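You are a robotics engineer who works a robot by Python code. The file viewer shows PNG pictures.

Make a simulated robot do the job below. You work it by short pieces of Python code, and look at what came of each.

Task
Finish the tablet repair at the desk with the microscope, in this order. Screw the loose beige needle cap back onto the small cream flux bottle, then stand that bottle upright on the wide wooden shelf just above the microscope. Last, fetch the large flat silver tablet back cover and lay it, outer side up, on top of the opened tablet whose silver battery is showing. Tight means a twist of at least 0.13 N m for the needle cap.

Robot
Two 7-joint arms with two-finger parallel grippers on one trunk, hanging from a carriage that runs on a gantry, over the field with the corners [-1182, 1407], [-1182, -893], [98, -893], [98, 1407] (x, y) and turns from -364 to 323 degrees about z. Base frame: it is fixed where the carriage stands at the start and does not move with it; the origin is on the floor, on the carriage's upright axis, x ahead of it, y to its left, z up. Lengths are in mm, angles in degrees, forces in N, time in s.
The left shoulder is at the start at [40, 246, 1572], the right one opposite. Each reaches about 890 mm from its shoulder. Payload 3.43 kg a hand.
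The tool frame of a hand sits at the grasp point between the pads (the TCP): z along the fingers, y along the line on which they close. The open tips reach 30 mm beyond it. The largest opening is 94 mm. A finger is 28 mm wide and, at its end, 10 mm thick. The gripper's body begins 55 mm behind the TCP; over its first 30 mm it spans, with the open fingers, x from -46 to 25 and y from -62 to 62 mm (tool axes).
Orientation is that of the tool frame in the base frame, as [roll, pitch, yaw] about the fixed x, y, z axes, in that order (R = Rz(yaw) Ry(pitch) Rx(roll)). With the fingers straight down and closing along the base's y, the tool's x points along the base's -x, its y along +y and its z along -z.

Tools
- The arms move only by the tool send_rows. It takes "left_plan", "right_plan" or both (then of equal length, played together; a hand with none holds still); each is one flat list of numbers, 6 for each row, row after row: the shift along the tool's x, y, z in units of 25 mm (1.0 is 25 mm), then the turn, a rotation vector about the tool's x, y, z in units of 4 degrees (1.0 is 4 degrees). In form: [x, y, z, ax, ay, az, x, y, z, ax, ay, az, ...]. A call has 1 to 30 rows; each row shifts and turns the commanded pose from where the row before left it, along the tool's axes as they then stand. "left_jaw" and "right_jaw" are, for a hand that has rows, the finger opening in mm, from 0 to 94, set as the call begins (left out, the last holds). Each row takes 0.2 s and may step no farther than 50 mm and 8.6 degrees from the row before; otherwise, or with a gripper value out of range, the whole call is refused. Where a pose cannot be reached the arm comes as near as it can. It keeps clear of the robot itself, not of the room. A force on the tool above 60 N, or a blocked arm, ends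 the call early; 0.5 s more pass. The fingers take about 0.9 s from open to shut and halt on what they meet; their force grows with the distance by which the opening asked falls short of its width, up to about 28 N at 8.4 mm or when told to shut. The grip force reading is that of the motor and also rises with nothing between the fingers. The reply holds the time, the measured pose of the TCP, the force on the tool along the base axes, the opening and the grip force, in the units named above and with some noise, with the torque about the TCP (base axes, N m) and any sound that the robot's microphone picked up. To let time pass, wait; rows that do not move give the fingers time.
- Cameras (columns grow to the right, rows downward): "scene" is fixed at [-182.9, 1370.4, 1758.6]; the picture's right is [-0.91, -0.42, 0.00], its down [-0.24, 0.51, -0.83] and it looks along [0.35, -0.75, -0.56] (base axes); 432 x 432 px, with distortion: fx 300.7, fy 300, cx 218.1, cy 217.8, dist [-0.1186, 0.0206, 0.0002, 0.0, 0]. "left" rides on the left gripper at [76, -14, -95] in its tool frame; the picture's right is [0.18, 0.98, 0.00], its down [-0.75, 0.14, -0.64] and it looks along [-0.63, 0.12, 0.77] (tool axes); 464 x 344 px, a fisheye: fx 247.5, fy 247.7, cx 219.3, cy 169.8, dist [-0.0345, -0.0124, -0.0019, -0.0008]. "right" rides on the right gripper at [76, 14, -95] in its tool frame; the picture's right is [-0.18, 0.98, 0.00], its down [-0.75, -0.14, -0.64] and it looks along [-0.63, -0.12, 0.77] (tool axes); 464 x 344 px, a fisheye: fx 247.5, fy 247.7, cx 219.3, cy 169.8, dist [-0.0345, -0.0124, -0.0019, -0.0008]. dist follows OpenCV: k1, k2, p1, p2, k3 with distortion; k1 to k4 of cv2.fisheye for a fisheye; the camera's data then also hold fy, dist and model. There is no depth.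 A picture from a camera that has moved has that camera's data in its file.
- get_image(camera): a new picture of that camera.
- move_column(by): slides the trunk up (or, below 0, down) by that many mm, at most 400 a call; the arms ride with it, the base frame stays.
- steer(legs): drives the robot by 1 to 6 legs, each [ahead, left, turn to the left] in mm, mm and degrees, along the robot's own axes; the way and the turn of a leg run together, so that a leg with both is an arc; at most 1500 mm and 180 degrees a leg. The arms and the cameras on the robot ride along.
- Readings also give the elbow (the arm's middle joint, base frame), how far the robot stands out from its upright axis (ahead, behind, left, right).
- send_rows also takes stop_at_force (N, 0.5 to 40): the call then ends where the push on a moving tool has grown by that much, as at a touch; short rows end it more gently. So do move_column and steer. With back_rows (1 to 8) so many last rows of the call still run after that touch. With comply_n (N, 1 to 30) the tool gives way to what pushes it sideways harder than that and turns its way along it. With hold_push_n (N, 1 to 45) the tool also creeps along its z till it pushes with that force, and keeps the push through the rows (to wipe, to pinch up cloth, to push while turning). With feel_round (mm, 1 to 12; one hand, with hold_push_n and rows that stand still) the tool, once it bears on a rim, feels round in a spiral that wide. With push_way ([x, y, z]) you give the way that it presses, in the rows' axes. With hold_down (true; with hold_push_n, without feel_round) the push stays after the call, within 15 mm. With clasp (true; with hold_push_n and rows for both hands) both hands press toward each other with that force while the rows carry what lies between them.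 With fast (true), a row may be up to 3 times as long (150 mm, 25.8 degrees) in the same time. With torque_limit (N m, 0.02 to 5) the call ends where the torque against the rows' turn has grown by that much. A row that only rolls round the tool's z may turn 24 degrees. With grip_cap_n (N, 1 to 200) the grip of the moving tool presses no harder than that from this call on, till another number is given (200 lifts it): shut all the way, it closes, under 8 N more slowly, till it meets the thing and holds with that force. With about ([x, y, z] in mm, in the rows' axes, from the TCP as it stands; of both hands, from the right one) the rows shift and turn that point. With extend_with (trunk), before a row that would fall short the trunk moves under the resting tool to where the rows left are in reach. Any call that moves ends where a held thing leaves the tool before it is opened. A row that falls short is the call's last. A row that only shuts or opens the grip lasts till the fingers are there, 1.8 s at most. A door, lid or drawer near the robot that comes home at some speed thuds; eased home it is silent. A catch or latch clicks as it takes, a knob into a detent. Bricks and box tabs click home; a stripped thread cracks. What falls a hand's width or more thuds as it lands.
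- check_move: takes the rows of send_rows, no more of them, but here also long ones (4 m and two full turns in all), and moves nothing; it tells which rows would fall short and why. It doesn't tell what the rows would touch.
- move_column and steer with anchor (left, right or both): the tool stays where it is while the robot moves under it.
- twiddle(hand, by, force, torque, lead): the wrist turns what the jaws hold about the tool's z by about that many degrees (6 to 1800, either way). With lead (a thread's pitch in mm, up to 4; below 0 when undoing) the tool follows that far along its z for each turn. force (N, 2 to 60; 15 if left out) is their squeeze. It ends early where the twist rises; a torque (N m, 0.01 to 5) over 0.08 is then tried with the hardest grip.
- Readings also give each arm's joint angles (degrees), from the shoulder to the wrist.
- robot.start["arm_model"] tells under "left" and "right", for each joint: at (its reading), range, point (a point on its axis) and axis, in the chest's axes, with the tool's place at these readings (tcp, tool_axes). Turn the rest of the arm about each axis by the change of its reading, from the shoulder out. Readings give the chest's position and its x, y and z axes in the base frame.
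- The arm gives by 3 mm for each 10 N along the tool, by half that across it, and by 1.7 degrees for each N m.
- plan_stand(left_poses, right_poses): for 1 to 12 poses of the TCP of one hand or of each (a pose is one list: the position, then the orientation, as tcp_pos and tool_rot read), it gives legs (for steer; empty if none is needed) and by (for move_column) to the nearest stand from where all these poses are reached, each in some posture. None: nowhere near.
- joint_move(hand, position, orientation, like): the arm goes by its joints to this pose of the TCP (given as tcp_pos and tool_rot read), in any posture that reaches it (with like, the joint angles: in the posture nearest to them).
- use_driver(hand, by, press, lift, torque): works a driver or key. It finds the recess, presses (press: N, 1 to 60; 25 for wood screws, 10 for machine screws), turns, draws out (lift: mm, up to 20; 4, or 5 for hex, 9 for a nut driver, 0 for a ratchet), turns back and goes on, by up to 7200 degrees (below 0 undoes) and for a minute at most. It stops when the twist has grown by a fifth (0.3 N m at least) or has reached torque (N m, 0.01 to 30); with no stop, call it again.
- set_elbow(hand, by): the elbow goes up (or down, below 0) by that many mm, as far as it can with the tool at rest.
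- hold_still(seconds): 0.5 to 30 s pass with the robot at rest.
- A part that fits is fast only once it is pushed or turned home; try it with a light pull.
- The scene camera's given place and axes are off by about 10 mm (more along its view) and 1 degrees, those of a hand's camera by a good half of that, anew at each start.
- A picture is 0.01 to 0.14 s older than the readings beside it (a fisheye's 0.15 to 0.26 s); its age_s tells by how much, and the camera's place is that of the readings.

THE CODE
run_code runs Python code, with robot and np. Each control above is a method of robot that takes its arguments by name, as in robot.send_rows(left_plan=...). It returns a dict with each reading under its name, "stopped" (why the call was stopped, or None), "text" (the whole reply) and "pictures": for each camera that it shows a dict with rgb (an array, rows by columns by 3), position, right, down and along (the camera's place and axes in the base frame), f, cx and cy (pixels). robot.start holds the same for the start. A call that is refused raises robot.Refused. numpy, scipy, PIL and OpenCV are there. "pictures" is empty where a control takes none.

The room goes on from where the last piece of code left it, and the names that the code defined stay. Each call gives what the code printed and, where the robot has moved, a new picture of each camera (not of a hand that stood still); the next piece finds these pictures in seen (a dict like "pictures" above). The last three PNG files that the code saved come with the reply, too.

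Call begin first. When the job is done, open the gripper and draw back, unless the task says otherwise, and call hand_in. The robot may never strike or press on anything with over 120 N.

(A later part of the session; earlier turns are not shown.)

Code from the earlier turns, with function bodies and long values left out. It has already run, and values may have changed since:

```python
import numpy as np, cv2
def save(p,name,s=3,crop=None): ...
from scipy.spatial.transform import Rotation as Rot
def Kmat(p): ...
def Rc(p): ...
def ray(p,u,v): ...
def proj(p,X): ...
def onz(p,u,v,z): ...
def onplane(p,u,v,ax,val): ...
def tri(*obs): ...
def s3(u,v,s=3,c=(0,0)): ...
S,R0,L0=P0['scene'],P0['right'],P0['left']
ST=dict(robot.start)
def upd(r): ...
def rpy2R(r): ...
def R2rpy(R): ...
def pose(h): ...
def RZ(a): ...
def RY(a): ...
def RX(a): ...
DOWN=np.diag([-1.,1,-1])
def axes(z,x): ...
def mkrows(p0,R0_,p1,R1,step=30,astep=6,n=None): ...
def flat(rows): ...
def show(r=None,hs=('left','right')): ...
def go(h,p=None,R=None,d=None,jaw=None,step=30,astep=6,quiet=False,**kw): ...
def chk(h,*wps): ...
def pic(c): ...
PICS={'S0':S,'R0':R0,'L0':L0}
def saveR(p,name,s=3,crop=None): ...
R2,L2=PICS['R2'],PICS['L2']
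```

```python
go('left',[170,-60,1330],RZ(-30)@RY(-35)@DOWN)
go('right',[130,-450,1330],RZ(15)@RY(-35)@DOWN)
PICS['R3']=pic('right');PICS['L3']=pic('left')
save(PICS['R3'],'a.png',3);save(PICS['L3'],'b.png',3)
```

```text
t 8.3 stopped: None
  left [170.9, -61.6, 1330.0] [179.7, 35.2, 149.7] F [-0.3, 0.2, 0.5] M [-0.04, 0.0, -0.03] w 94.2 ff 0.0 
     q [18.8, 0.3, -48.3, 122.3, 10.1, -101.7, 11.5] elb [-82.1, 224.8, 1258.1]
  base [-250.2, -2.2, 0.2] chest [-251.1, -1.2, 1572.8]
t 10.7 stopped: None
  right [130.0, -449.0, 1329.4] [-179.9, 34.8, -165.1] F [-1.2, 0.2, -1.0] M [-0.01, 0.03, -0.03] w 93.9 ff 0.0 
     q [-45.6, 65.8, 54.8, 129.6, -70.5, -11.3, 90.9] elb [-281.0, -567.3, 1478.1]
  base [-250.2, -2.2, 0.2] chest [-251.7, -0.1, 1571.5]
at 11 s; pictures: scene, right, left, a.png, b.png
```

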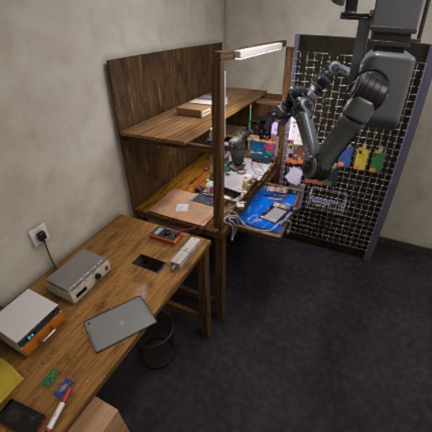

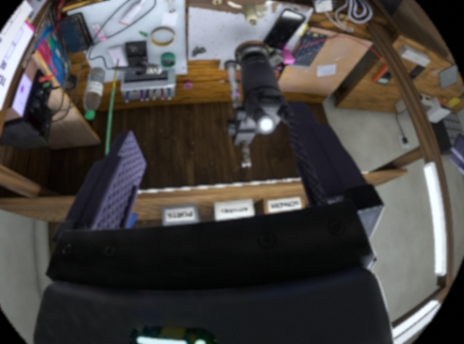

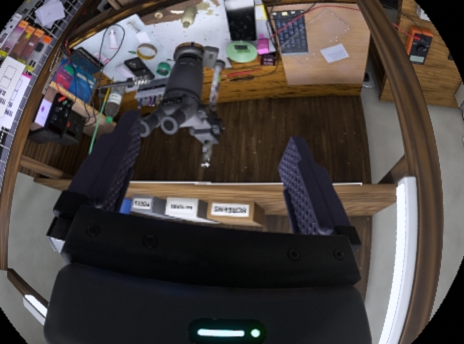

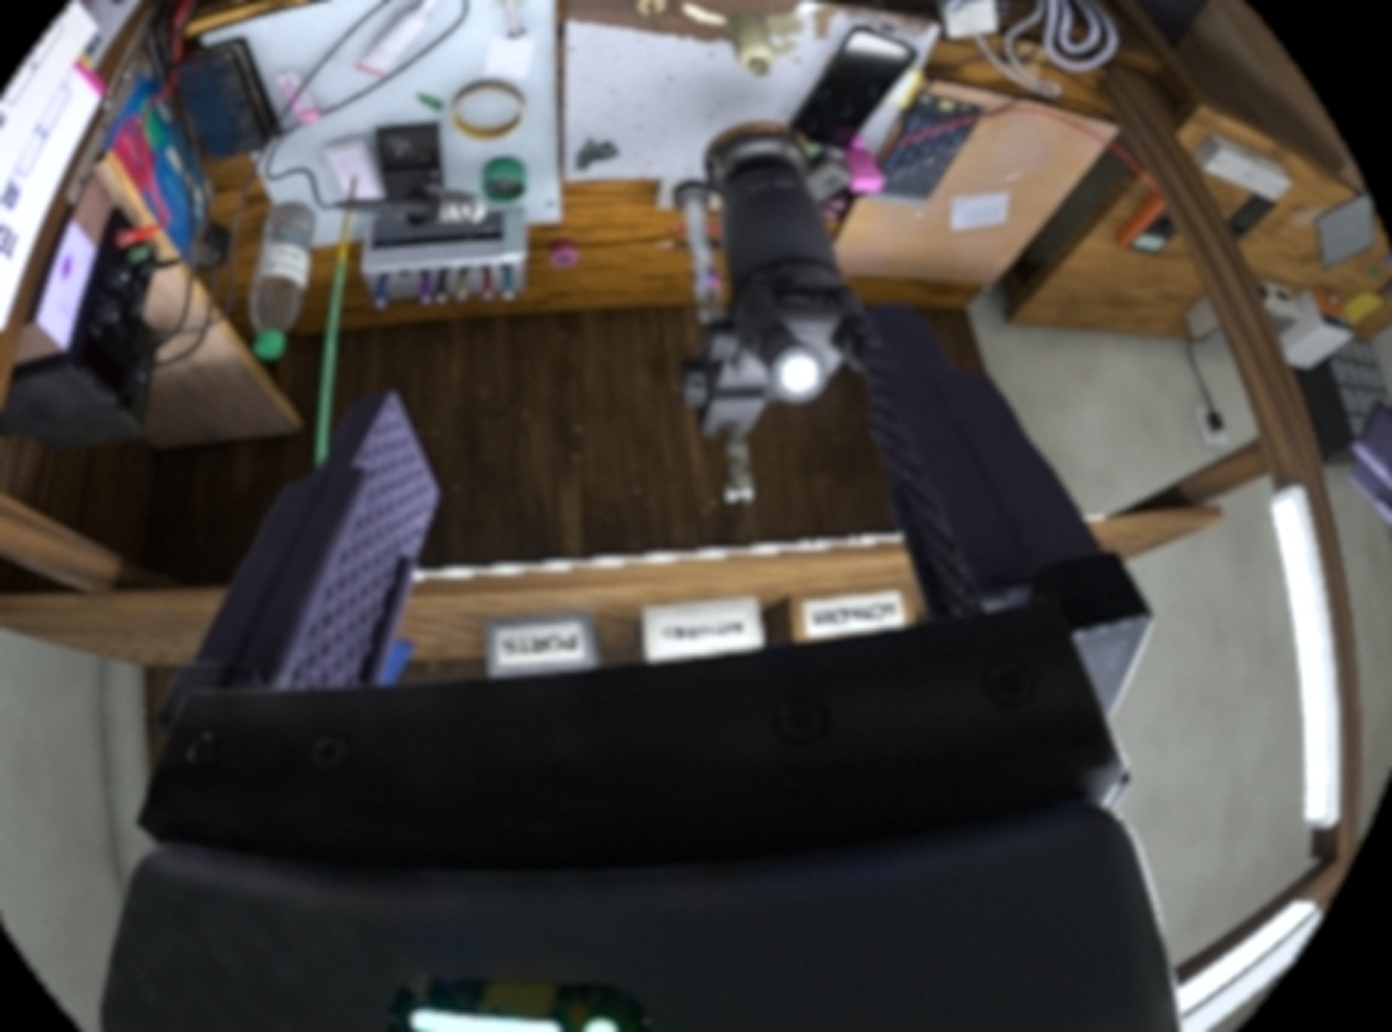

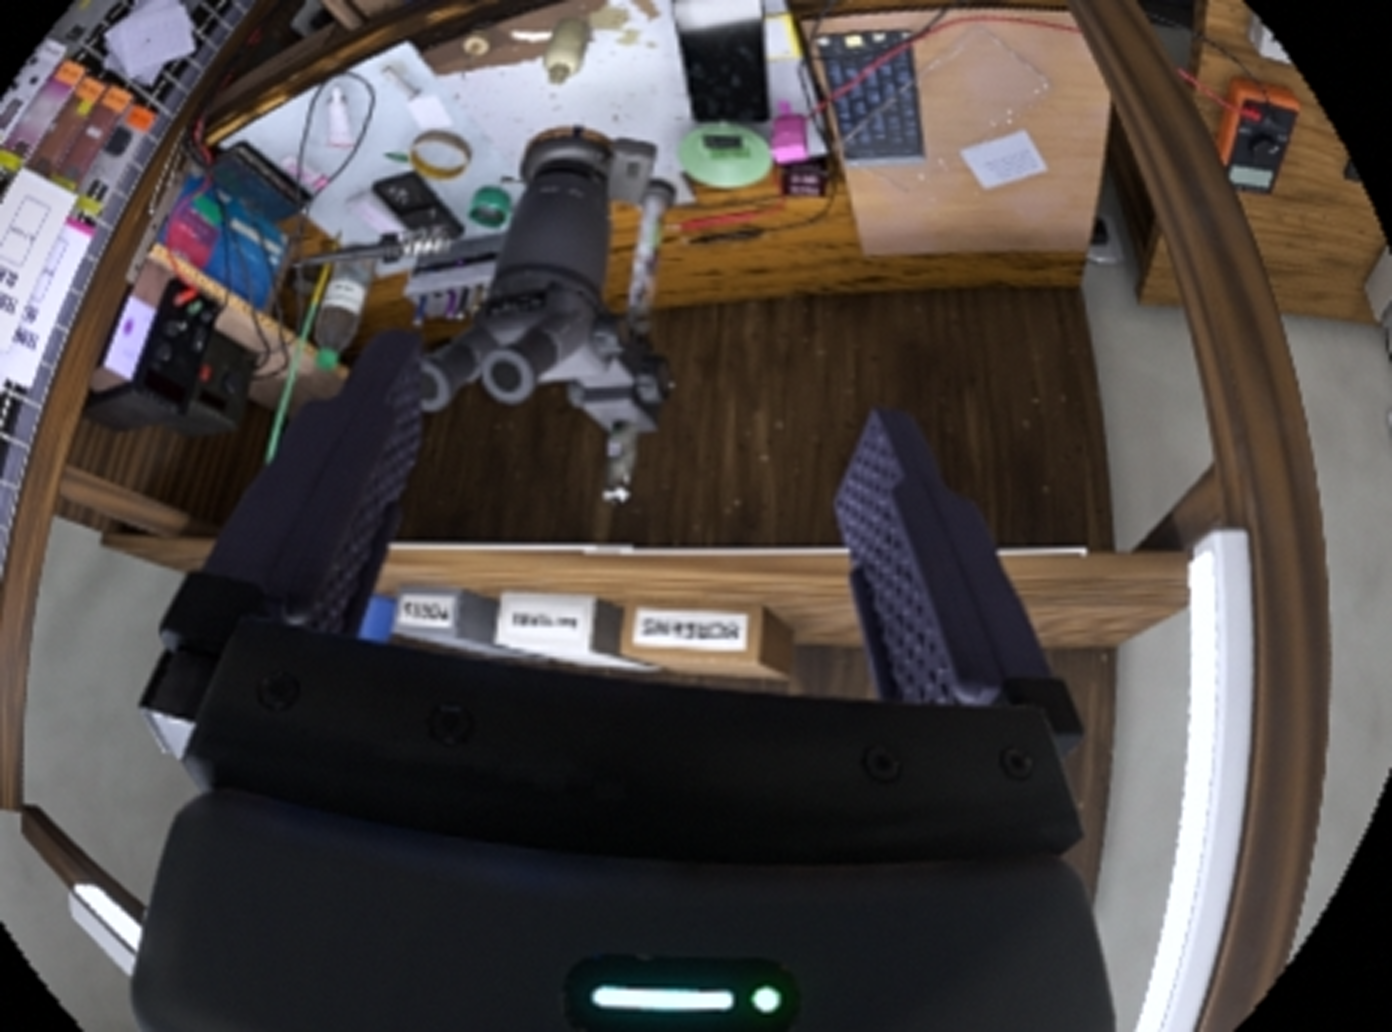

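```python
R3,L3=PICS['R3'],PICS['L3']
print('eye R',tri((R3,*s3(798,373)),(L3,*s3(428,386))))
e,_=tri((R3,*s3(798,373)),(L3,*s3(428,386)))
print('eye L',onz(L3,*s3(507,377),e[2]))
print('pole top',tri((R3,*s3(739,494)),(L3,*s3(617,494))))
print('screens label',tri((R3,*s3(853,613)),(L3,*s3(690,629))))
print('batt label',tri((R3,*s3(703,632)),(L3,*s3(545,620))))
print('ports label',tri((R3,*s3(541,645)),(L3,*s3(426,611))))
print('screens box bottom corner',tri((R3,*s3(790,598)),(L3,*s3(625,603))))
print('ports bottom corner',tri((R3,*s3(590,614)),(L3,*s3(458,590))))
print('ring',tri((R3,*s3(760,128)),(L3,*s3(567,130)),(L2,*s3(470,373))))
print('shelf corner',tri((R3,*s3(1222,513)),(S,*s3(555,432))))
for u,v in [(400,560),(700,565),(1000,562),(1180,560)]: print('edge',onz(L3,*s3(u,v),1244))
for u,v in [(420,590),(700,566),(900,552),(100,600)]: print('edge',onz(R3,*s3(u,v),1244))
print('led bottom',tri((R3,*s3(1290,490)),(L3,*s3(1222,535))))
```

```text
eye R (array([ 389.8, -322.5, 1180.6]), array([2.1, 2.1]))
eye L [ 395.2 -263.7 1180.6]
pole top (array([ 646. , -303.5, 1174.4]), array([0.8, 0.8]))
screens label (array([ 632.5, -216.5, 1295.8]), array([0.3, 0.3]))
batt label (array([ 633.6, -354.1, 1296.8]), array([0.5, 0.5]))
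ports label (array([ 631.5, -491.5, 1297.1]), array([0.5, 0.5]))
screens box bottom corner (array([ 628., -275., 1277.]), array([0.7, 0.7]))
ports bottom corner (array([ 623.1, -448.5, 1275.3]), array([0.4, 0.4]))
ring (array([ 435.3, -288.6,  926.4]), array([2.6, 1.5, 4. ]))
shelf corner (array([ 528.7,  207.7, 1261.2]), array([3.4, 3.4]))
edge [ 647.7 -552.6 1244. ]
edge [ 625.  -210.4 1244. ]
edge [ 604.5   29.6 1244. ]
edge [ 604.   177.7 1244. ]
edge [ 626.2 -591.6 1244. ]
edge [ 612.3 -353.9 1244. ]
edge [ 634.6 -158.4 1244. ]
edge [ 603.4 -922.7 1244. ]
led bottom (array([ 368.5,  117. , 1285. ]), array([0.6, 0.6]))
at 11 s; pictures: none, as the robot has not moved
```

```python
import time
R1,L1=PICS['R1'],PICS['L1']
for u,v in [(400,345),(700,290),(1000,262),(1300,262)]: print('R0 edge',onz(R0,*s3(u,v),790))
print('L desk corner',tri((L0,*s3(1070,45)),(L2,*s3(1258,92))))
AM=robot.start['arm_model']
def fk(h,q):
    m=AM[h];T=np.eye(4);pts=[]
    for i in range(7):
        a=np.array(m['axis'][i]);p=np.array(m['point'][i])
        pts.append((T@np.r_[p,1])[:3])
        Ri=Rot.from_rotvec(a/np.linalg.norm(a)*np.radians(q[i]-m['at'][i])).as_matrix()
        Ti=np.eye(4);Ti[:3,:3]=Ri;Ti[:3,3]=p-Ri@p;T=T@Ti
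    tcp=(T@np.r_[m['tcp'],1])[:3];R=T[:3,:3]@np.array(m['tool_axes']).T
    return np.array(pts),tcp,R
def fkw(h,q=None,c=None,Rch=None):
    if q is None:q=ST[h+'_joint angles']
    if c is None:c=np.array(ST['chest position'])
    if Rch is None:Rch=np.array(ST['chest axes']).T
    pts,t,R=fk(h,q);return pts@Rch.T+c,Rch@t+c,Rch@R
for h in ('left','right'):
    pts,t,R=fkw(h);print(h,pts,t,R2rpy(R),ST[h+'_tcp_pos'],ST[h+'_tool_rot'])
from scipy.optimize import least_squares
def ik(h,p,R,q0=None,c=None,head=None,elb=None,w=0.02):
    if q0 is None:q0=ST[h+'_joint angles']
    Rch=None if head is None else RZ(head)
    rg=np.array(AM[h]['range']);q0=np.clip(np.array(q0,float),rg[:,0]+1,rg[:,1]-1)
    def f(q):
        pts,t,Rr=fkw(h,q,c,Rch)
        e=[t-p,np.degrees(Rot.from_matrix(R.T@Rr).as_rotvec())*3,w*(q-q0)]
        if elb is not None:e.append(0.01*(pts[3]-elb))
        return np.concatenate(e)
    s=least_squares(f,q0,bounds=(rg[:,0],rg[:,1]))
    return s.x,np.linalg.norm(s.fun[:6]),fkw(h,s.x,c,Rch)[0]
```

```text
R0 edge [ 314.7 -713.5  790. ]
R0 edge [ 317.5 -569.4  790. ]
R0 edge [ 320.4 -427.2  790. ]
R0 edge [ 321.6 -205.5  790. ]
L desk corner (array([343.3, 212.8, 775.6]), array([1.1, 1.1]))
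left [[-211.7  173.1 1571.5]
 [-211.7  246.1 1571.5]
 [-178.9  246.4 1475.4]
 [ -82.7  223.9 1257.4]
 [  38.4   32.3 1429.8]
 [  75.8   -7.2 1485.8]
 [ 103.3  -22.9 1440.8]] [ 170.7  -61.4 1330.4] [179.7  35.1 149.7] [170.9, -61.7, 1329.7] [179.7, 35.2, 149.8]
right [[-211.7 -173.3 1571.5]
 [-211.7 -246.3 1571.5]
 [-241.5 -338.9 1542.4]
 [-281.8 -565.8 1477.8]
 [ -13.3 -503.  1548.8]
 [  24.9 -477.1 1485.6]
 [  55.2 -469.1 1440.4]] [ 129.6 -449.6 1329.5] [-179.9   34.7 -165.2] [130.0, -449.0, 1329.4] [-179.9, 34.8, -165.1]
at 11 s; pictures: none, as the robot has not moved
```

```python
print('tag',tri((R0,*s3(175,270)),(R2,*s3(107,240)),(L3,*s3(143,118))))
print('paper',tri((R0,*s3(225,122)),(R2,*s3(100,85)),(L3,*s3(150,35))))
print('card',tri((R2,*s3(97,497)),(R3,*s3(107,87)),(L3,*s3(95,227))))
def HOR(yaw,tilt): return RZ(yaw)@RY(-(90-tilt))@DOWN
for c in ([-200,-150,1270],[-200,-200,1320],[-150,-200,1320]):
    c=np.array(c,float);print(c)
    for h,p,R in [('left',[386,-284,848],HOR(-15,12)),('left',[200,-250,950],HOR(-40,12)),('right',[376,-376,840],DOWN),('right',[210,-260,1020],DOWN),('right',[210,-260,1020],RZ(60)@DOWN)]:
        q,e,pts=ik(h,np.array(p,float),R,c=c,head=0,q0=[0,30,-20,90,0,-30,0]);print(h,p,q,round(e,1),pts[3])
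```

```text
tag (array([ 235.1, -786.5,  832.5]), array([4.3, 1.8, 5.8]))
paper (array([ 177.4, -805.8,  717.4]), array([2.7, 1.9, 0.9]))
card (array([ 245.6, -747. , 1002.5]), array([2.4, 2. , 2. ]))
[-200. -150. 1270.]
left [386, -284, 848] [ 10.7 -19.5 -35.5  62.6  25.2  -1.7  -5.4] 0.0 [-76.6 -33.9 966.9]
left [200, -250, 950] [-10.5   7.3 -45.3 116.6   6.8 -25.7  -4.1] 0.0 [-200.1  117.4  932.8]
right [376, -376, 840] [  26.2   -0.5   -3.6   76.7    5.3 -102.9   -1.7] 0.0 [  17.5 -391.4  979.8]
right [210, -260, 1020] [   4.1   -1.5  -20.2  130.8    0.  -115.    20.2] 67.6 [-106.5 -376.6  934.6]
right [210, -260, 1020] [   4.1   -1.5  -20.2  130.8    0.  -115.   -39.8] 67.6 [-106.5 -376.6  934.6]
[-200. -200. 1320.]
left [386, -284, 848] [  9.4 -14.9 -31.6  60.3  20.    3.5  -2.4] 0.0 [ -81.1  -56.6 1005.4]
left [200, -250, 950] [-13.4  14.2 -39.8 114.1   1.4 -16.9   1.9] 0.0 [-213.9  109.6  990.1]
right [376, -376, 840] [ 26.1  -3.3  -7.7  68.6   4.5 -94.9   3.8] 0.0 [  16.6 -422.3 1030.1]
right [210, -260, 1020] [   6.2   -3.1  -26.6  121.2    0.  -115.    26.7] 44.0 [ -95.9 -414.   987.4]
right [210, -260, 1020] [   6.2   -3.1  -26.6  121.2    0.  -115.   -33.3] 44.0 [ -95.9 -413.9  987.4]
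[-150. -200. 1320.]
left [386, -284, 848] [  1.3 -12.5 -35.3  69.9  22.4   2.4  -4.4] 0.0 [-76.9 -44.9 993.9]
left [200, -250, 950] [-20.3  16.2 -42.6 118.8   5.6 -14.9  -2.8] 0.0 [-203.4  120.3 1001.3]
right [376, -376, 840] [ 17.   -1.9  -9.7  81.7   6.5 -98.9   3.4] 0.0 [  18.6 -429.4 1005.4]
right [210, -260, 1020] [  -0.8    0.5  -30.2  130.     0.  -115.    30.2] 46.8 [ -88.  -433.5  980.7]
right [210, -260, 1020] [  -0.8    0.5  -30.2  130.     0.  -115.   -29.8] 46.8 [ -88.  -433.4  980.7]
at 11 s; pictures: none, as the robot has not moved
```

```python
go('left',[120,60,1250],RY(-35)@DOWN)
go('right',[120,-300,1250],RY(-35)@DOWN)
r=upd(robot.set_elbow(hand='right',by=-150));show(r,('right',))
```

```text
t 12.5 stopped: None
  left [118.8, 60.3, 1251.2] [-180.0, 34.9, -179.8] F [0.0, -0.2, 0.1] M [0.01, -0.04, 0.0] w 94.2 ff 0.1 
     q [25.0, 31.1, -67.7, 133.7, 10.0, -101.4, 61.2] elb [-74.1, 394.7, 1302.1]
  base [-250.2, -2.2, 0.2] chest [-251.7, -0.1, 1571.5]
t 14.3 stopped: None
  right [118.3, -302.2, 1251.4] [180.0, 35.1, 180.0] F [0.1, 0.1, -0.9] M [0.0, -0.01, 0.02] w 93.9 ff 0.0 
     q [-55.5, 110.2, 23.0, 142.8, -34.5, -47.6, 136.9] elb [-91.0, -559.6, 1625.2]
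  base [-250.2, -2.2, 0.2] chest [-252.0, -1.2, 1573.7]
t 15.3 stopped: None
  right [119.3, -300.6, 1251.0] [180.0, 35.1, -179.9] F [-0.8, 0.0, -0.6] M [0.01, 0.03, -0.04] w 93.9 ff 0.1 
     q [-63.8, 105.0, 34.7, 142.9, -40.7, -47.7, 136.0] elb [-105.8, -570.8, 1590.7]
  base [-250.2, -2.2, 0.2] chest [-251.0, 0.5, 1570.4]
at 15 s; pictures: scene, right, left
```

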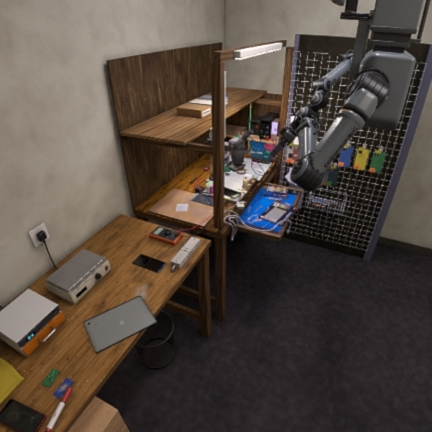

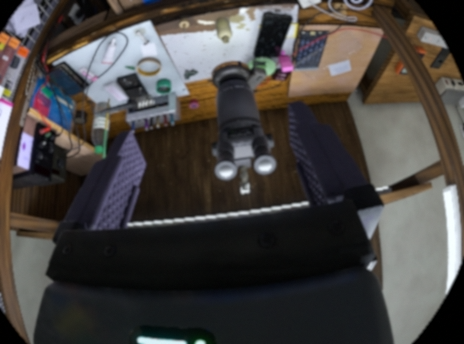

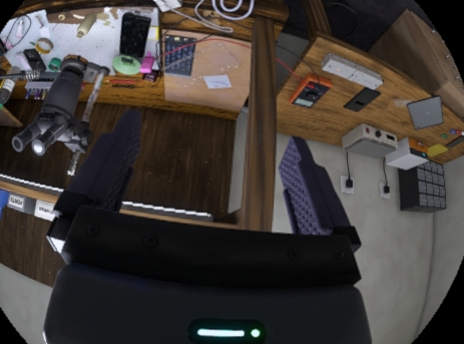

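```python
PICS['R4'],PICS['L4']=seen['right'],seen['left']
go('left',[160,40,1050],RY(-35)@DOWN)
go('right',[160,-300,1050],RY(-35)@DOWN)
r=upd(robot.set_elbow(hand='right',by=-300));show(r,('right',))
```

```text
t 17.2 stopped: None
  left [159.6, 40.9, 1050.5] [-180.0, 34.9, -179.8] F [0.3, 0.9, 0.2] M [0.02, 0.0, 0.03] w 94.2 ff 0.1 
     q [28.9, 27.2, -84.6, 100.7, 11.9, -72.7, 73.8] elb [-58.4, 373.3, 1296.5]
  base [-250.2, -2.2, 0.2] chest [-251.1, 0.5, 1570.5]
t 18.8 stopped: None
  right [138.4, -301.2, 1165.5] [180.0, 35.1, 180.0] F [0.6, 0.2, 0.0] M [0.0, -0.02, -0.02] w 93.9 ff 0.0 
     q [-66.2, 146.6, 1.9, 130.3, 6.8, -49.6, 141.6] elb [60.8, -429.9, 1653.5]
  base [-250.2, -2.2, 0.2] chest [-251.7, -0.1, 1570.8]
t 19.3 stopped: None
  right [138.1, -301.1, 1165.4] [180.0, 35.1, -179.9] F [0.2, 0.0, 0.3] M [0.02, -0.02, 0.01] w 93.9 ff 0.0 
     q [-66.2, 146.5, 2.0, 130.4, 6.7, -49.6, 141.6] elb [60.8, -429.9, 1653.5]
  base [-250.2, -2.2, 0.2] chest [-251.7, -0.1, 1570.8]
at 19 s; pictures: scene, right, left
```

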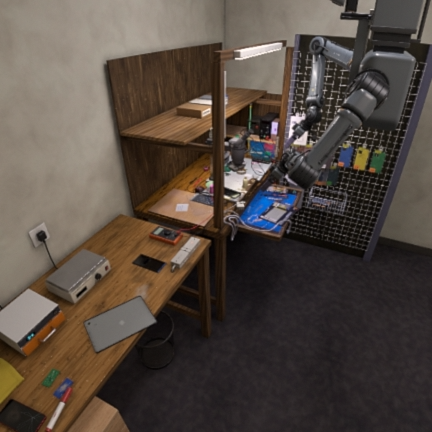

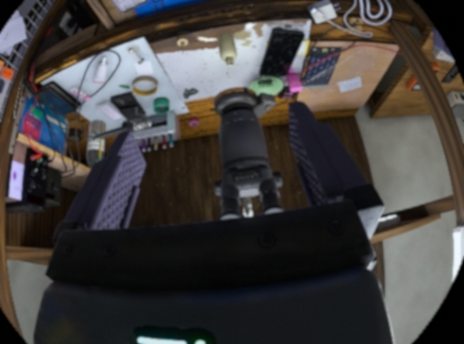

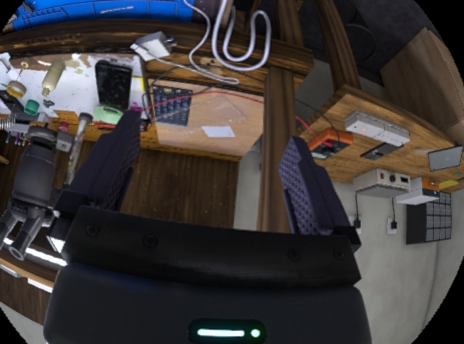

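```python
r=upd(robot.steer(legs=[[-150,0,0]]));show(r,())
p=np.array([20,-330,1050.]);R=RY(-35)@DOWN
q,e,pts=ik('right',p,R,q0=[0,15,-10,90,0,-50,10]);print(q,e,pts[3])
q0=np.array(ST['right_joint angles'])
for t in np.linspace(0,1,8):
    pts,tc,_=fkw('right',q0+(q-q0)*t);print(pts[3],pts[5],tc)
```

```text
t 20.9 stopped: None
  base [-403.4, 0.6, -0.1] chest [-399.6, 1.4, 1570.1]
[-20.1  13.3   8.4 107.5 -23.1 -50.2  24.3] 0.014128998226952794 [-443.7 -327.4 1250.9]
[ -88.  -431.  1655.7] [-119.  -299.  1319.9] [  -9.5 -298.9 1164.6]
[-165.  -512.7 1648. ] [ -98.  -348.3 1332. ] [  27.4 -372.4 1191.3]
[-253.6 -565.5 1610.8] [ -92.9 -393.7 1335. ] [  36.3 -440.7 1204. ]
[-338.8 -583.6 1547. ] [ -99.2 -427.5 1324.6] [  25.1 -490.8 1195.7]
[-406.8 -565.  1465.2] [-109.4 -442.3 1300.2] [   6.1 -510.7 1165.7]
[-448.3 -511.8 1378.7] [-115.1 -432.4 1265.9] [  -7.4 -491.7 1121.1]
[-459.7 -429.6 1302.5] [-109.5 -394.7 1230.3] [  -4.3 -430.5 1076.2]
[-443.7 -327.4 1250.9] [ -89.  -330.  1205.6] [  20. -330. 1050.]
at 21 s; pictures: scene, right, left
```

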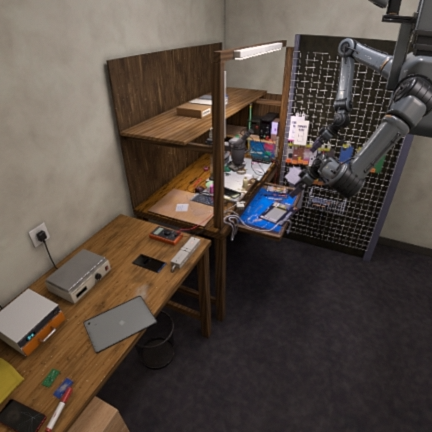

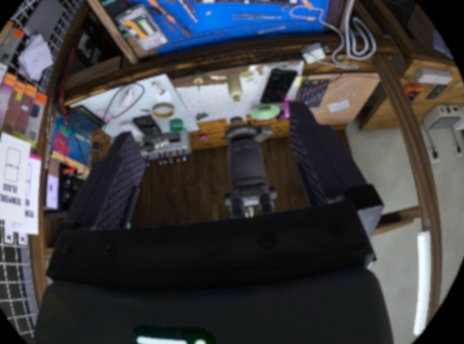

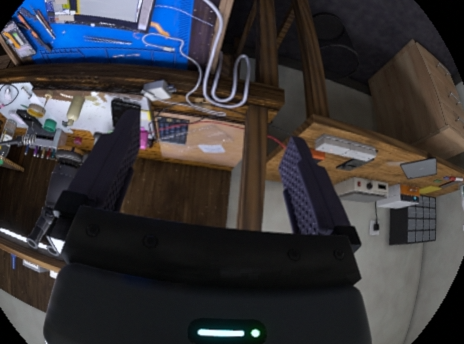

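```python
PICS['R5'],PICS['L5']=seen['right'],seen['left']
def jm(h,p,R,like=None):
    kw={} if like is None else dict(like=[float(x) for x in like])
    r=upd(robot.joint_move(hand=h,position=[float(x) for x in p],orientation=[float(x) for x in R2rpy(R)],**kw));show(r,(h,));return r
r=jm('right',p,R,q)
r=upd(robot.set_elbow(hand='left',by=-100));show(r,('left',))
```

```text
Traceback (most recent call last):
  File "code15", line 6, in <module>
    r=jm('right',p,R,q)
  File "code15", line 5, in jm
    r=upd(robot.joint_move(hand=h,position=[float(x) for x in p],orientation=[float(x) for x in R2rpy(R)],**kw));show(r,(h,));return r
          ~~~~~~~~~~~~~~~~^^^^^^^^^^^^^^^^^^^^^^^^^^^^^^^^^^^^^^^^^^^^^^^^^^^^^^^^^^^^^^^^^^^^^^^^^^^^^^^^^^^^^
Refused: it found no way there; nothing moved
at 21 s; pictures: scene
```

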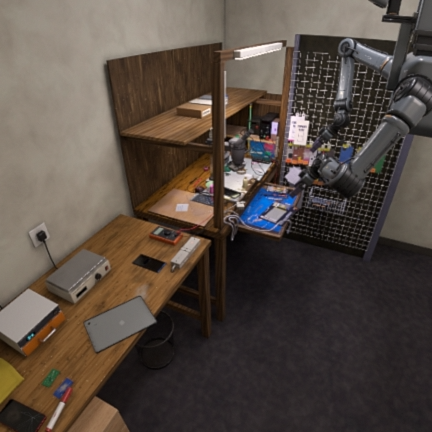

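```python
qg=q.copy()
for t in (0.3,0.65,1.0):
    qq=q0+(qg-q0)*t
    pts,tc,Rr=fkw('right',qq)
    try: jm('right',tc,Rr,qq)
    except robot.Refused as e: print(t,e);break
```

```text
t 23.1 stopped: None
  right [35.3, -445.7, 1204.2] [-163.2, 44.1, -177.2] F [0.2, 0.2, 0.4] M [-0.01, 0.02, 0.01] w 93.9 ff 0.1 
     q [-52.4, 104.6, 5.5, 123.8, -3.8, -49.8, 105.2] elb [-271.7, -574.8, 1598.7]
  base [-403.9, 0.6, -0.1] chest [-400.8, 0.3, 1567.7]
t 25.4 stopped: None
  right [-5.0, -506.5, 1140.3] [-161.2, 38.8, 178.0] F [0.1, 0.0, 0.1] M [-0.03, -0.01, 0.0] w 93.9 ff 0.0 
     q [-36.3, 58.8, 6.3, 115.3, -12.1, -49.9, 63.8] elb [-436.4, -538.1, 1410.8]
  base [-403.9, 0.6, -0.1] chest [-400.8, 0.1, 1571.1]
t 27.7 stopped: None
  right [18.7, -330.4, 1049.6] [-179.8, 35.1, -179.6] F [0.2, 0.5, -0.1] M [-0.01, 0.0, 0.01] w 93.9 ff 0.1 
     q [-20.4, 14.1, 7.7, 107.7, -22.6, -50.0, 24.8] elb [-445.3, -335.5, 1253.2]
  base [-403.9, 0.6, -0.1] chest [-400.7, 0.1, 1571.6]
at 28 s; pictures: scene, right
```

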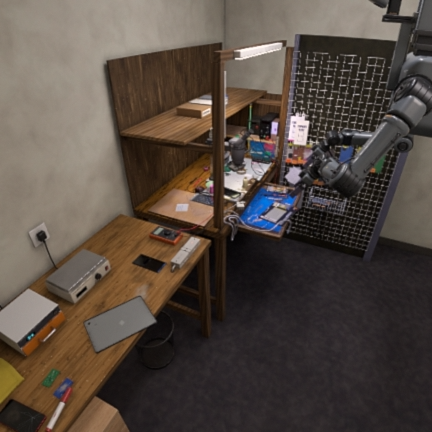

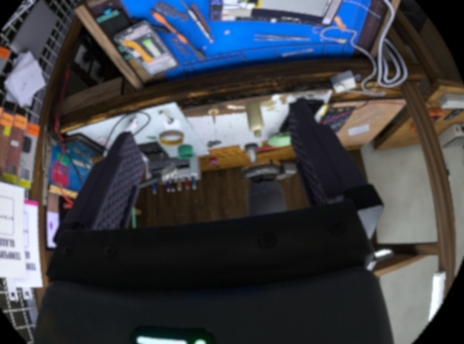

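```python
PICS['R6']=seen['right']
r=upd(robot.set_elbow(hand='left',by=-100));show(r,('left',))
r=upd(robot.move_column(by=-100));show(r,())
r=upd(robot.steer(legs=[[130,-130,0]]));show(r)
```

```text
t 29.5 stopped: None
  left [10.4, 40.7, 1050.9] [-180.0, 34.9, -179.9] F [0.1, 0.9, -0.4] M [0.0, -0.01, 0.04] w 94.2 ff 0.1 
     q [-1.4, 8.3, -52.4, 97.8, 49.3, -58.5, 4.1] elb [-350.0, 268.7, 1232.4]
  base [-403.9, 0.7, -0.1] chest [-400.6, 0.2, 1571.6]
t 31.3 stopped: None
  base [-403.9, 0.6, -0.1] chest [-400.1, -1.2, 1471.0]
t 33.2 stopped: None
  left [139.5, -88.5, 950.6] [-180.0, 34.9, -179.9] F [0.5, -0.2, 0.2] M [0.02, 0.01, 0.0] w 94.2 ff 0.1 
     q [-1.8, 7.8, -51.8, 97.6, 49.2, -58.0, 3.4] elb [-221.1, 138.5, 1135.1]
  right [147.2, -459.3, 951.0] [-179.8, 35.1, -179.6] F [0.3, -0.2, -0.3] M [0.02, 0.02, -0.01] w 93.9 ff 0.0 
     q [-20.4, 13.4, 8.4, 107.6, -22.9, -50.1, 23.9] elb [-317.9, -457.1, 1152.0]
  base [-274.1, -129.0, 0.1] chest [-272.4, -127.8, 1471.9]
at 33 s; pictures: scene, right, left
```

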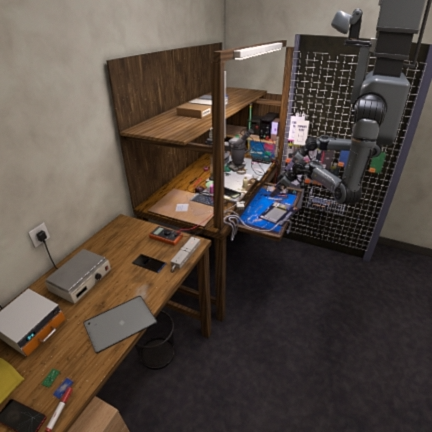

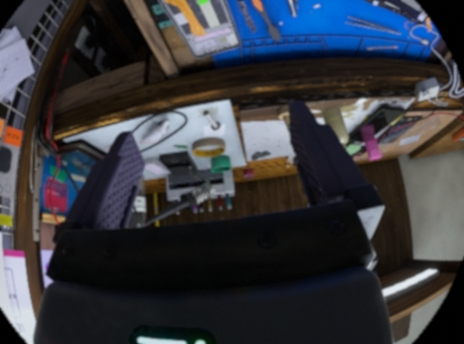

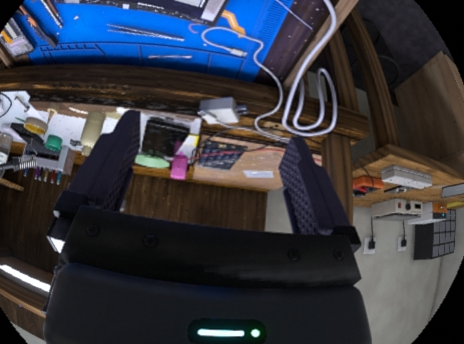

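```python
def snap(h,name):
    robot.hold_still(seconds=0.5)
    r=upd(robot.get_image(camera=h));p=dict(r['pictures'][h]);p['tcp'],p['Rt']=pose(h);p['hand']=h;PICS[name]=p;return p
r=robot.get_image(camera='left');print(r.keys())
go('right',[140,-540,1030],RY(-35)@DOWN,quiet=True)
go('left',d=[0,0,80],quiet=True)
r=upd(robot.move_column(by=-100));show(r)
```

```text
dict_keys(['stopped', 'text', 'taken', 'pictures'])
t 37.3 stopped: None
  left [139.8, -88.6, 930.6] [-180.0, 34.9, -179.9] F [-0.7, 0.1, -0.1] M [0.03, 0.01, 0.01] w 94.2 ff 0.0 
     q [8.9, 9.6, -63.2, 106.8, 79.2, -70.8, -16.7] elb [-164.6, 144.3, 1038.0]
  right [140.6, -541.7, 929.5] [-179.8, 34.9, 179.9] F [-0.2, 0.2, -0.3] M [0.01, 0.03, -0.01] w 93.9 ff 0.1 
     q [-16.5, 16.6, 27.9, 113.5, -58.2, -52.3, 45.8] elb [-295.3, -484.4, 1055.3]
  base [-273.8, -129.3, 0.1] chest [-270.8, -127.6, 1371.6]
at 37 s; pictures: scene, right, left
```

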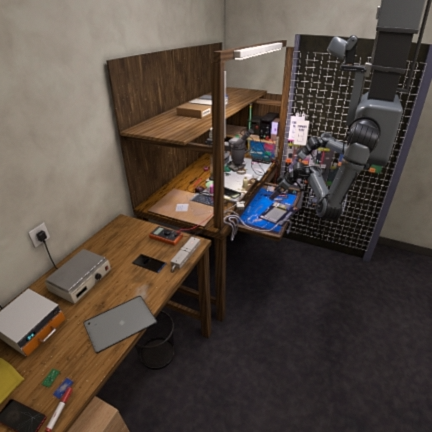

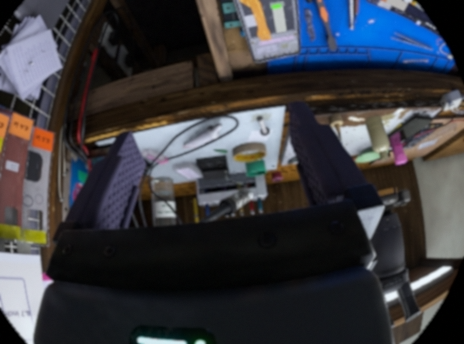

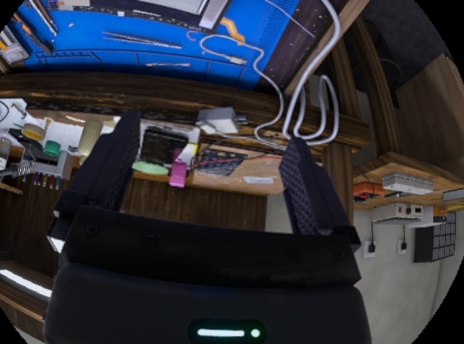

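```python
def snap(h,name):
    upd(robot.hold_still(seconds=0.5))
    p=dict(robot.get_image(camera=h)['pictures'][h]);p['tcp'],p['Rt']=pose(h);p['hand']=h;PICS[name]=p;return p
def ok(h,p,R):
    p0,R0_=pose(h);rows=mkrows(p0,R0_,p,R,40,8)
    t=robot.check_move(**{h+'_plan':flat(rows)})['text']
    if 'every row is in reach' not in t: print('NOT OK',p,t);return False
    return True
views=[([130,-180,880],DOWN),([90,-110,880],RZ(-40)@DOWN),([130,-240,880],RZ(35)@DOWN),([190,-200,860],RY(-15)@DOWN),([120,-180,850],RX(-15)@RY(-15)@DOWN),([60,-200,860],RY(-20)@DOWN)]
for i,(p,R) in enumerate(views):
    if ok('left',p,R):
        go('left',p,R);snap('left','cl%d'%i)
def sheet(names,fn,cols=3,s=1):
    ims=[PICS[n]['rgb'] for n in names if n in PICS]
    while len(ims)%cols: ims.append(np.zeros_like(ims[0]))
    save(np.vstack([np.hstack(ims[i:i+cols]) for i in range(0,len(ims),cols)]),fn,s)
sheet(['cl%d'%i for i in range(6)],'a.png')
```

```text
t 39.9 stopped: None
  left [131.0, -179.7, 880.7] [-180.0, -0.2, 179.6] F [0.2, 0.8, 0.8] M [0.0, 0.03, 0.01] w 94.2 ff 0.0 
     q [13.5, -7.5, -48.2, 82.7, 36.0, -99.1, 12.4] elb [-135.3, 52.9, 1051.7]
  base [-273.9, -129.3, 0.1] chest [-269.8, -129.0, 1372.3]
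t 42.6 stopped: None
  left [89.2, -109.6, 880.7] [180.0, 0.1, 140.2] F [-0.6, 0.2, -0.3] M [0.0, -0.04, -0.01] w 94.2 ff 0.1 
     q [1.7, 1.9, -40.1, 100.5, 13.2, -100.8, -12.7] elb [-201.0, 107.8, 1035.4]
  base [-273.8, -129.3, 0.1] chest [-269.7, -129.2, 1371.8]
NOT OK [130, -240, 880] left hand would fall short: row 8, 9, 10 (row 8: the arm would meet the robot's body; short by 14.0 mm and 7.0 degrees; the last pose is in reach with the trunk moved by 50.0 mm; with extend_with the robot looks for a place from which the rows are in reach)
t 45.6 stopped: None
  left [187.8, -199.5, 858.2] [-179.9, 14.9, 179.7] F [0.7, 0.1, 0.2] M [0.0, -0.01, 0.02] w 94.2 ff 0.1 
     q [16.6, -7.8, -49.8, 75.1, 25.1, -81.2, 25.0] elb [-116.4, 46.1, 1055.4]
  base [-273.9, -129.3, 0.1] chest [-270.9, -128.4, 1371.9]
t 47.2 stopped: None
  left [121.2, -181.5, 851.1] [-164.2, 14.6, -176.0] F [-0.2, -0.6, -0.1] M [0.02, -0.01, 0.01] w 94.2 ff 0.0 
     q [-5.0, -7.2, -35.5, 94.1, 16.4, -72.3, 18.9] elb [-234.4, 57.3, 1035.9]
  base [-273.9, -129.3, 0.1] chest [-270.8, -128.5, 1372.0]
t 48.7 stopped: None
  left [59.2, -198.5, 860.7] [179.7, 20.0, -179.8] F [-0.4, -0.1, 0.0] M [-0.02, 0.01, -0.02] w 94.2 ff 0.0 
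     q [16.6, 5.9, -79.8, 93.6, 45.4, -86.8, 34.7] elb [-125.5, 119.7, 1042.8]
  base [-273.8, -129.3, 0.1] chest [-270.7, -128.5, 1371.9]
at 49 s; pictures: scene, left, a.png
```

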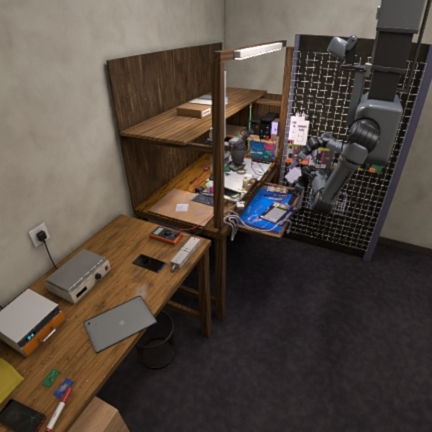

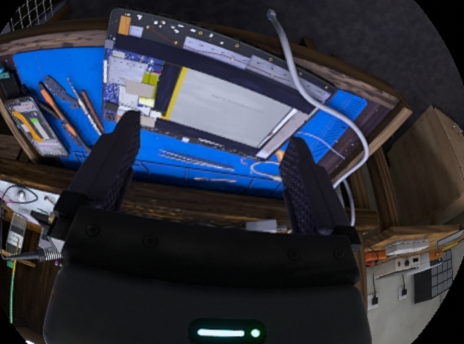

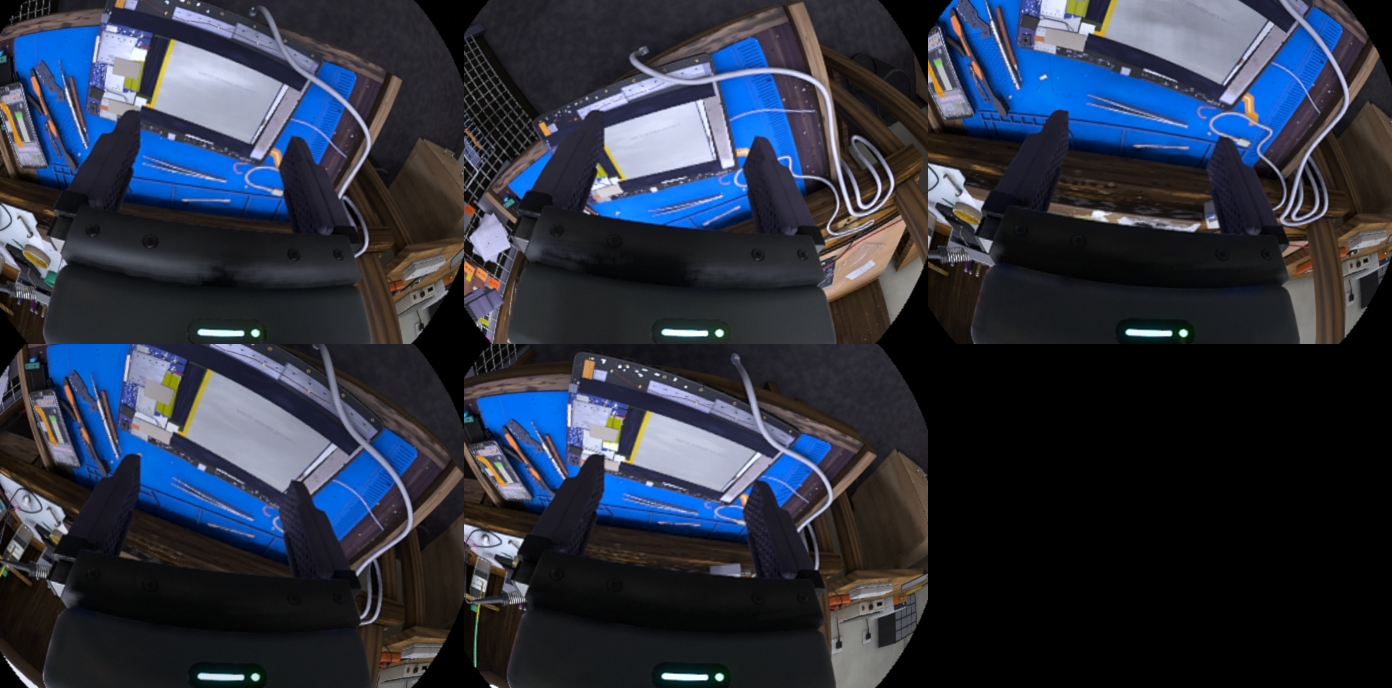

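```python
views=[([120,-200,880],RZ(20)@RY(-10)@DOWN),([70,-190,900],DOWN),([110,-100,860],RZ(-70)@RY(-10)@DOWN)]
for i,(p,R) in enumerate(views):
    if ok('left',p,R):
        go('left',p,R,quiet=True);snap('left','cl%d'%(i+6))
go('left',[130,40,930],RZ(-20)@RY(-20)@DOWN)
views=[([110,-300,880],DOWN),([100,-330,880],RZ(45)@DOWN),([110,-220,880],RZ(-25)@DOWN),([190,-260,860],RY(-15)@DOWN),([120,-260,850],RX(15)@RY(-15)@DOWN),([60,-240,860],RY(-20)@DOWN),([130,-370,860],RZ(80)@RY(-10)@DOWN),([100,-300,900],RZ(15)@RX(-12)@DOWN)]
for i,(p,R) in enumerate(views):
    if ok('right',p,R):
        go('right',p,R,quiet=True);snap('right','cr%d'%i);print(ST['right_joint angles'],ST['right_elbow'])
sheet(['cl%d'%i for i in range(6,9)]+['cr%d'%i for i in range(8)],'a.png')
```

```text
t 58.1 stopped: None
  left [129.9, 40.7, 930.4] [-179.9, 19.9, 159.9] F [-0.1, -0.6, 0.0] M [-0.01, 0.0, 0.0] w 94.2 ff 0.0 
     q [-13.6, -1.3, -11.9, 120.3, 17.3, -87.3, -26.9] elb [-277.3, 103.1, 1033.9]
  base [-273.9, -129.3, 0.1] chest [-270.7, -128.6, 1371.9]
[45.4, 36.8, -72.4, 100.0, -83.7, -35.6, 145.5] [-18.2, -554.9, 1176.8]
[59.5, 43.3, -93.0, 105.3, -71.6, -27.4, 103.1] [-3.5, -587.2, 1234.9]
NOT OK [110, -220, 880] right hand would fall short: row 9 (row 9: joint 5, 7 at its end (1 is at the shoulder); short by 10.0 mm and 6.0 degrees; another posture of the arm reaches the last pose; with extend_with the robot looks for a place from which the rows are in reach)
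[54.8, 31.1, -87.8, 91.7, -61.7, -42.0, 138.3] [22.0, -521.6, 1195.5]
[46.9, 45.3, -89.5, 106.2, -39.5, -37.0, 128.9] [-39.1, -595.0, 1195.1]
[43.6, 34.9, -89.2, 112.3, -64.1, -63.1, 150.5] [-24.1, -545.7, 1157.9]
[65.1, 50.8, -103.4, 100.1, -51.1, -14.9, 52.9] [-18.7, -619.0, 1264.9]
[75.3, 27.1, -112.5, 105.9, -76.9, -25.9, 156.3] [71.4, -504.3, 1280.9]
at 76 s; pictures: scene, right, left, a.png
```

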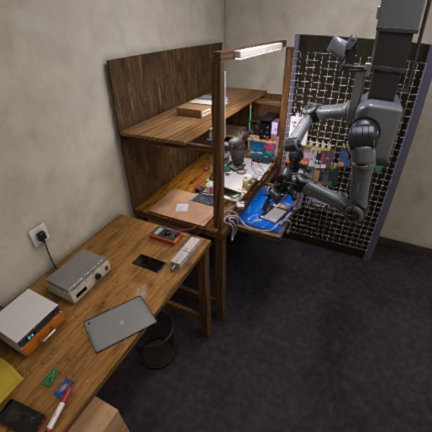

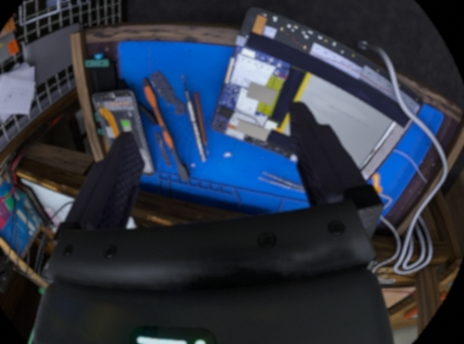

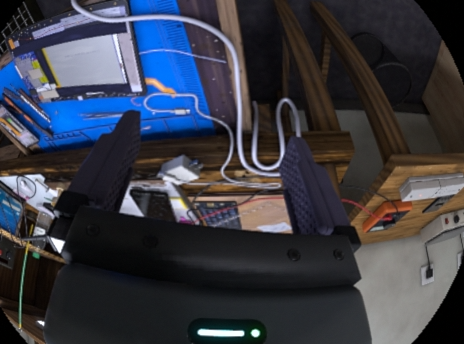

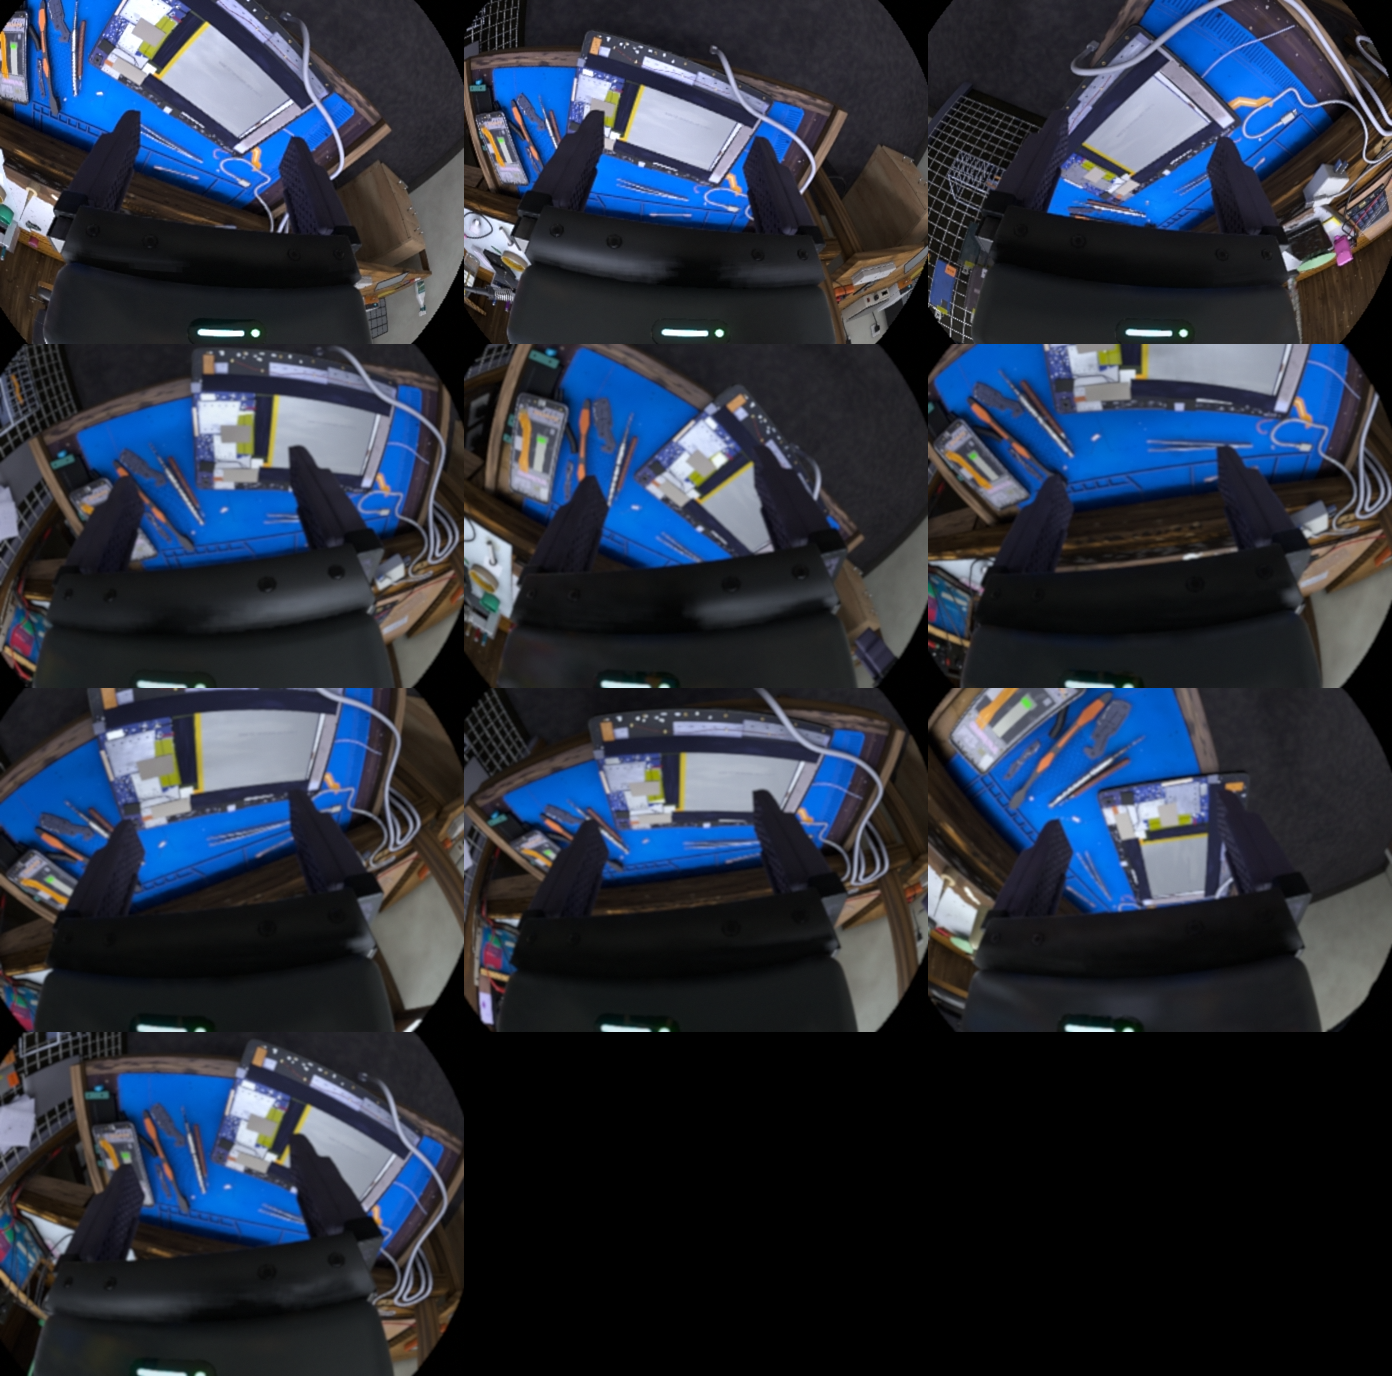

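```python
def gmask(h):
    m=np.full((344,464),255,np.uint8)
    if h=='left': poly=[(0,344),(40,290),(42,235),(50,190),(70,175),(95,130),(122,104),(146,106),(146,160),(130,205),(280,225),(273,165),(286,130),(306,132),(335,170),(362,222),(368,290),(385,344)]
    else: poly=[(20,344),(42,270),(52,218),(85,160),(122,125),(138,128),(152,165),(140,220),(300,200),(284,140),(284,96),(312,97),(338,122),(360,175),(392,195),(385,265),(400,344)]
    cv2.fillPoly(m,[np.array(poly,np.int32)],0)
    yy,xx=np.mgrid[:344,:464];m[np.hypot(xx-219.3,yy-169.8)>252]=0
    m[:3]=0;m[:,:3]=0;m[:,-3:]=0
    return m
def ortho(p,z,x0,x1,y0,y1,res=0.6,mask=None):
    # image: rows = -x (far at top), cols = -y
    xs=np.arange(x1,x0,-res);ys=np.arange(y1,y0,-res);X,Y=np.meshgrid(xs,ys,indexing='ij')
    uv=proj(p,np.stack([X.ravel(),Y.ravel(),np.full(X.size,z)],1)).reshape(X.shape+(2,)).astype(np.float32)
    im=cv2.remap(p['rgb'],uv[...,0],uv[...,1],cv2.INTER_CUBIC)
    m=None if mask is None else cv2.remap(mask,uv[...,0],uv[...,1],cv2.INTER_NEAREST)
    return im,m,uv
names=[n for n in PICS if n[:2] in('cl','cr')]
print(tri((PICS['cl0'],229*0+229,208*0+100)) if 0 else '')
O={n:ortho(PICS[n],735,0,340,-540,20,0.7,gmask(PICS[n]['hand'])) for n in names}
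save(np.vstack([np.hstack([O['cl0'][0],O['cl7'][0]]),np.hstack([O['cr0'][0],O['cr5'][0]])]),'a.png',1)
for n in names:
    p=PICS[n];print(n,p['Rt'].T@(p['position']-p['tcp']))
```

```text
cl0 [ 76.8 -13.9 -94.8]
cl1 [ 75.7 -15.5 -95.5]
cl3 [ 76.3 -14.8 -96.8]
cl4 [ 76.7 -14.3 -95.9]
cl5 [ 76.5 -15.1 -97.1]
cl6 [ 76.3 -15.4 -96.6]
cl7 [ 76.9 -13.9 -95.7]
cl8 [ 77.2 -15.3 -94.9]
cr0 [ 77.6  15.4 -95.3]
cr1 [ 75.   14.7 -94.2]
cr3 [ 75.9  14.7 -92.8]
cr4 [ 75.3  15.1 -93.4]
cr5 [ 76.1  15.6 -95.3]
cr6 [ 74.1  15.5 -93.6]
cr7 [ 74.9  14.2 -96. ]
at 76 s; pictures: a.png
```

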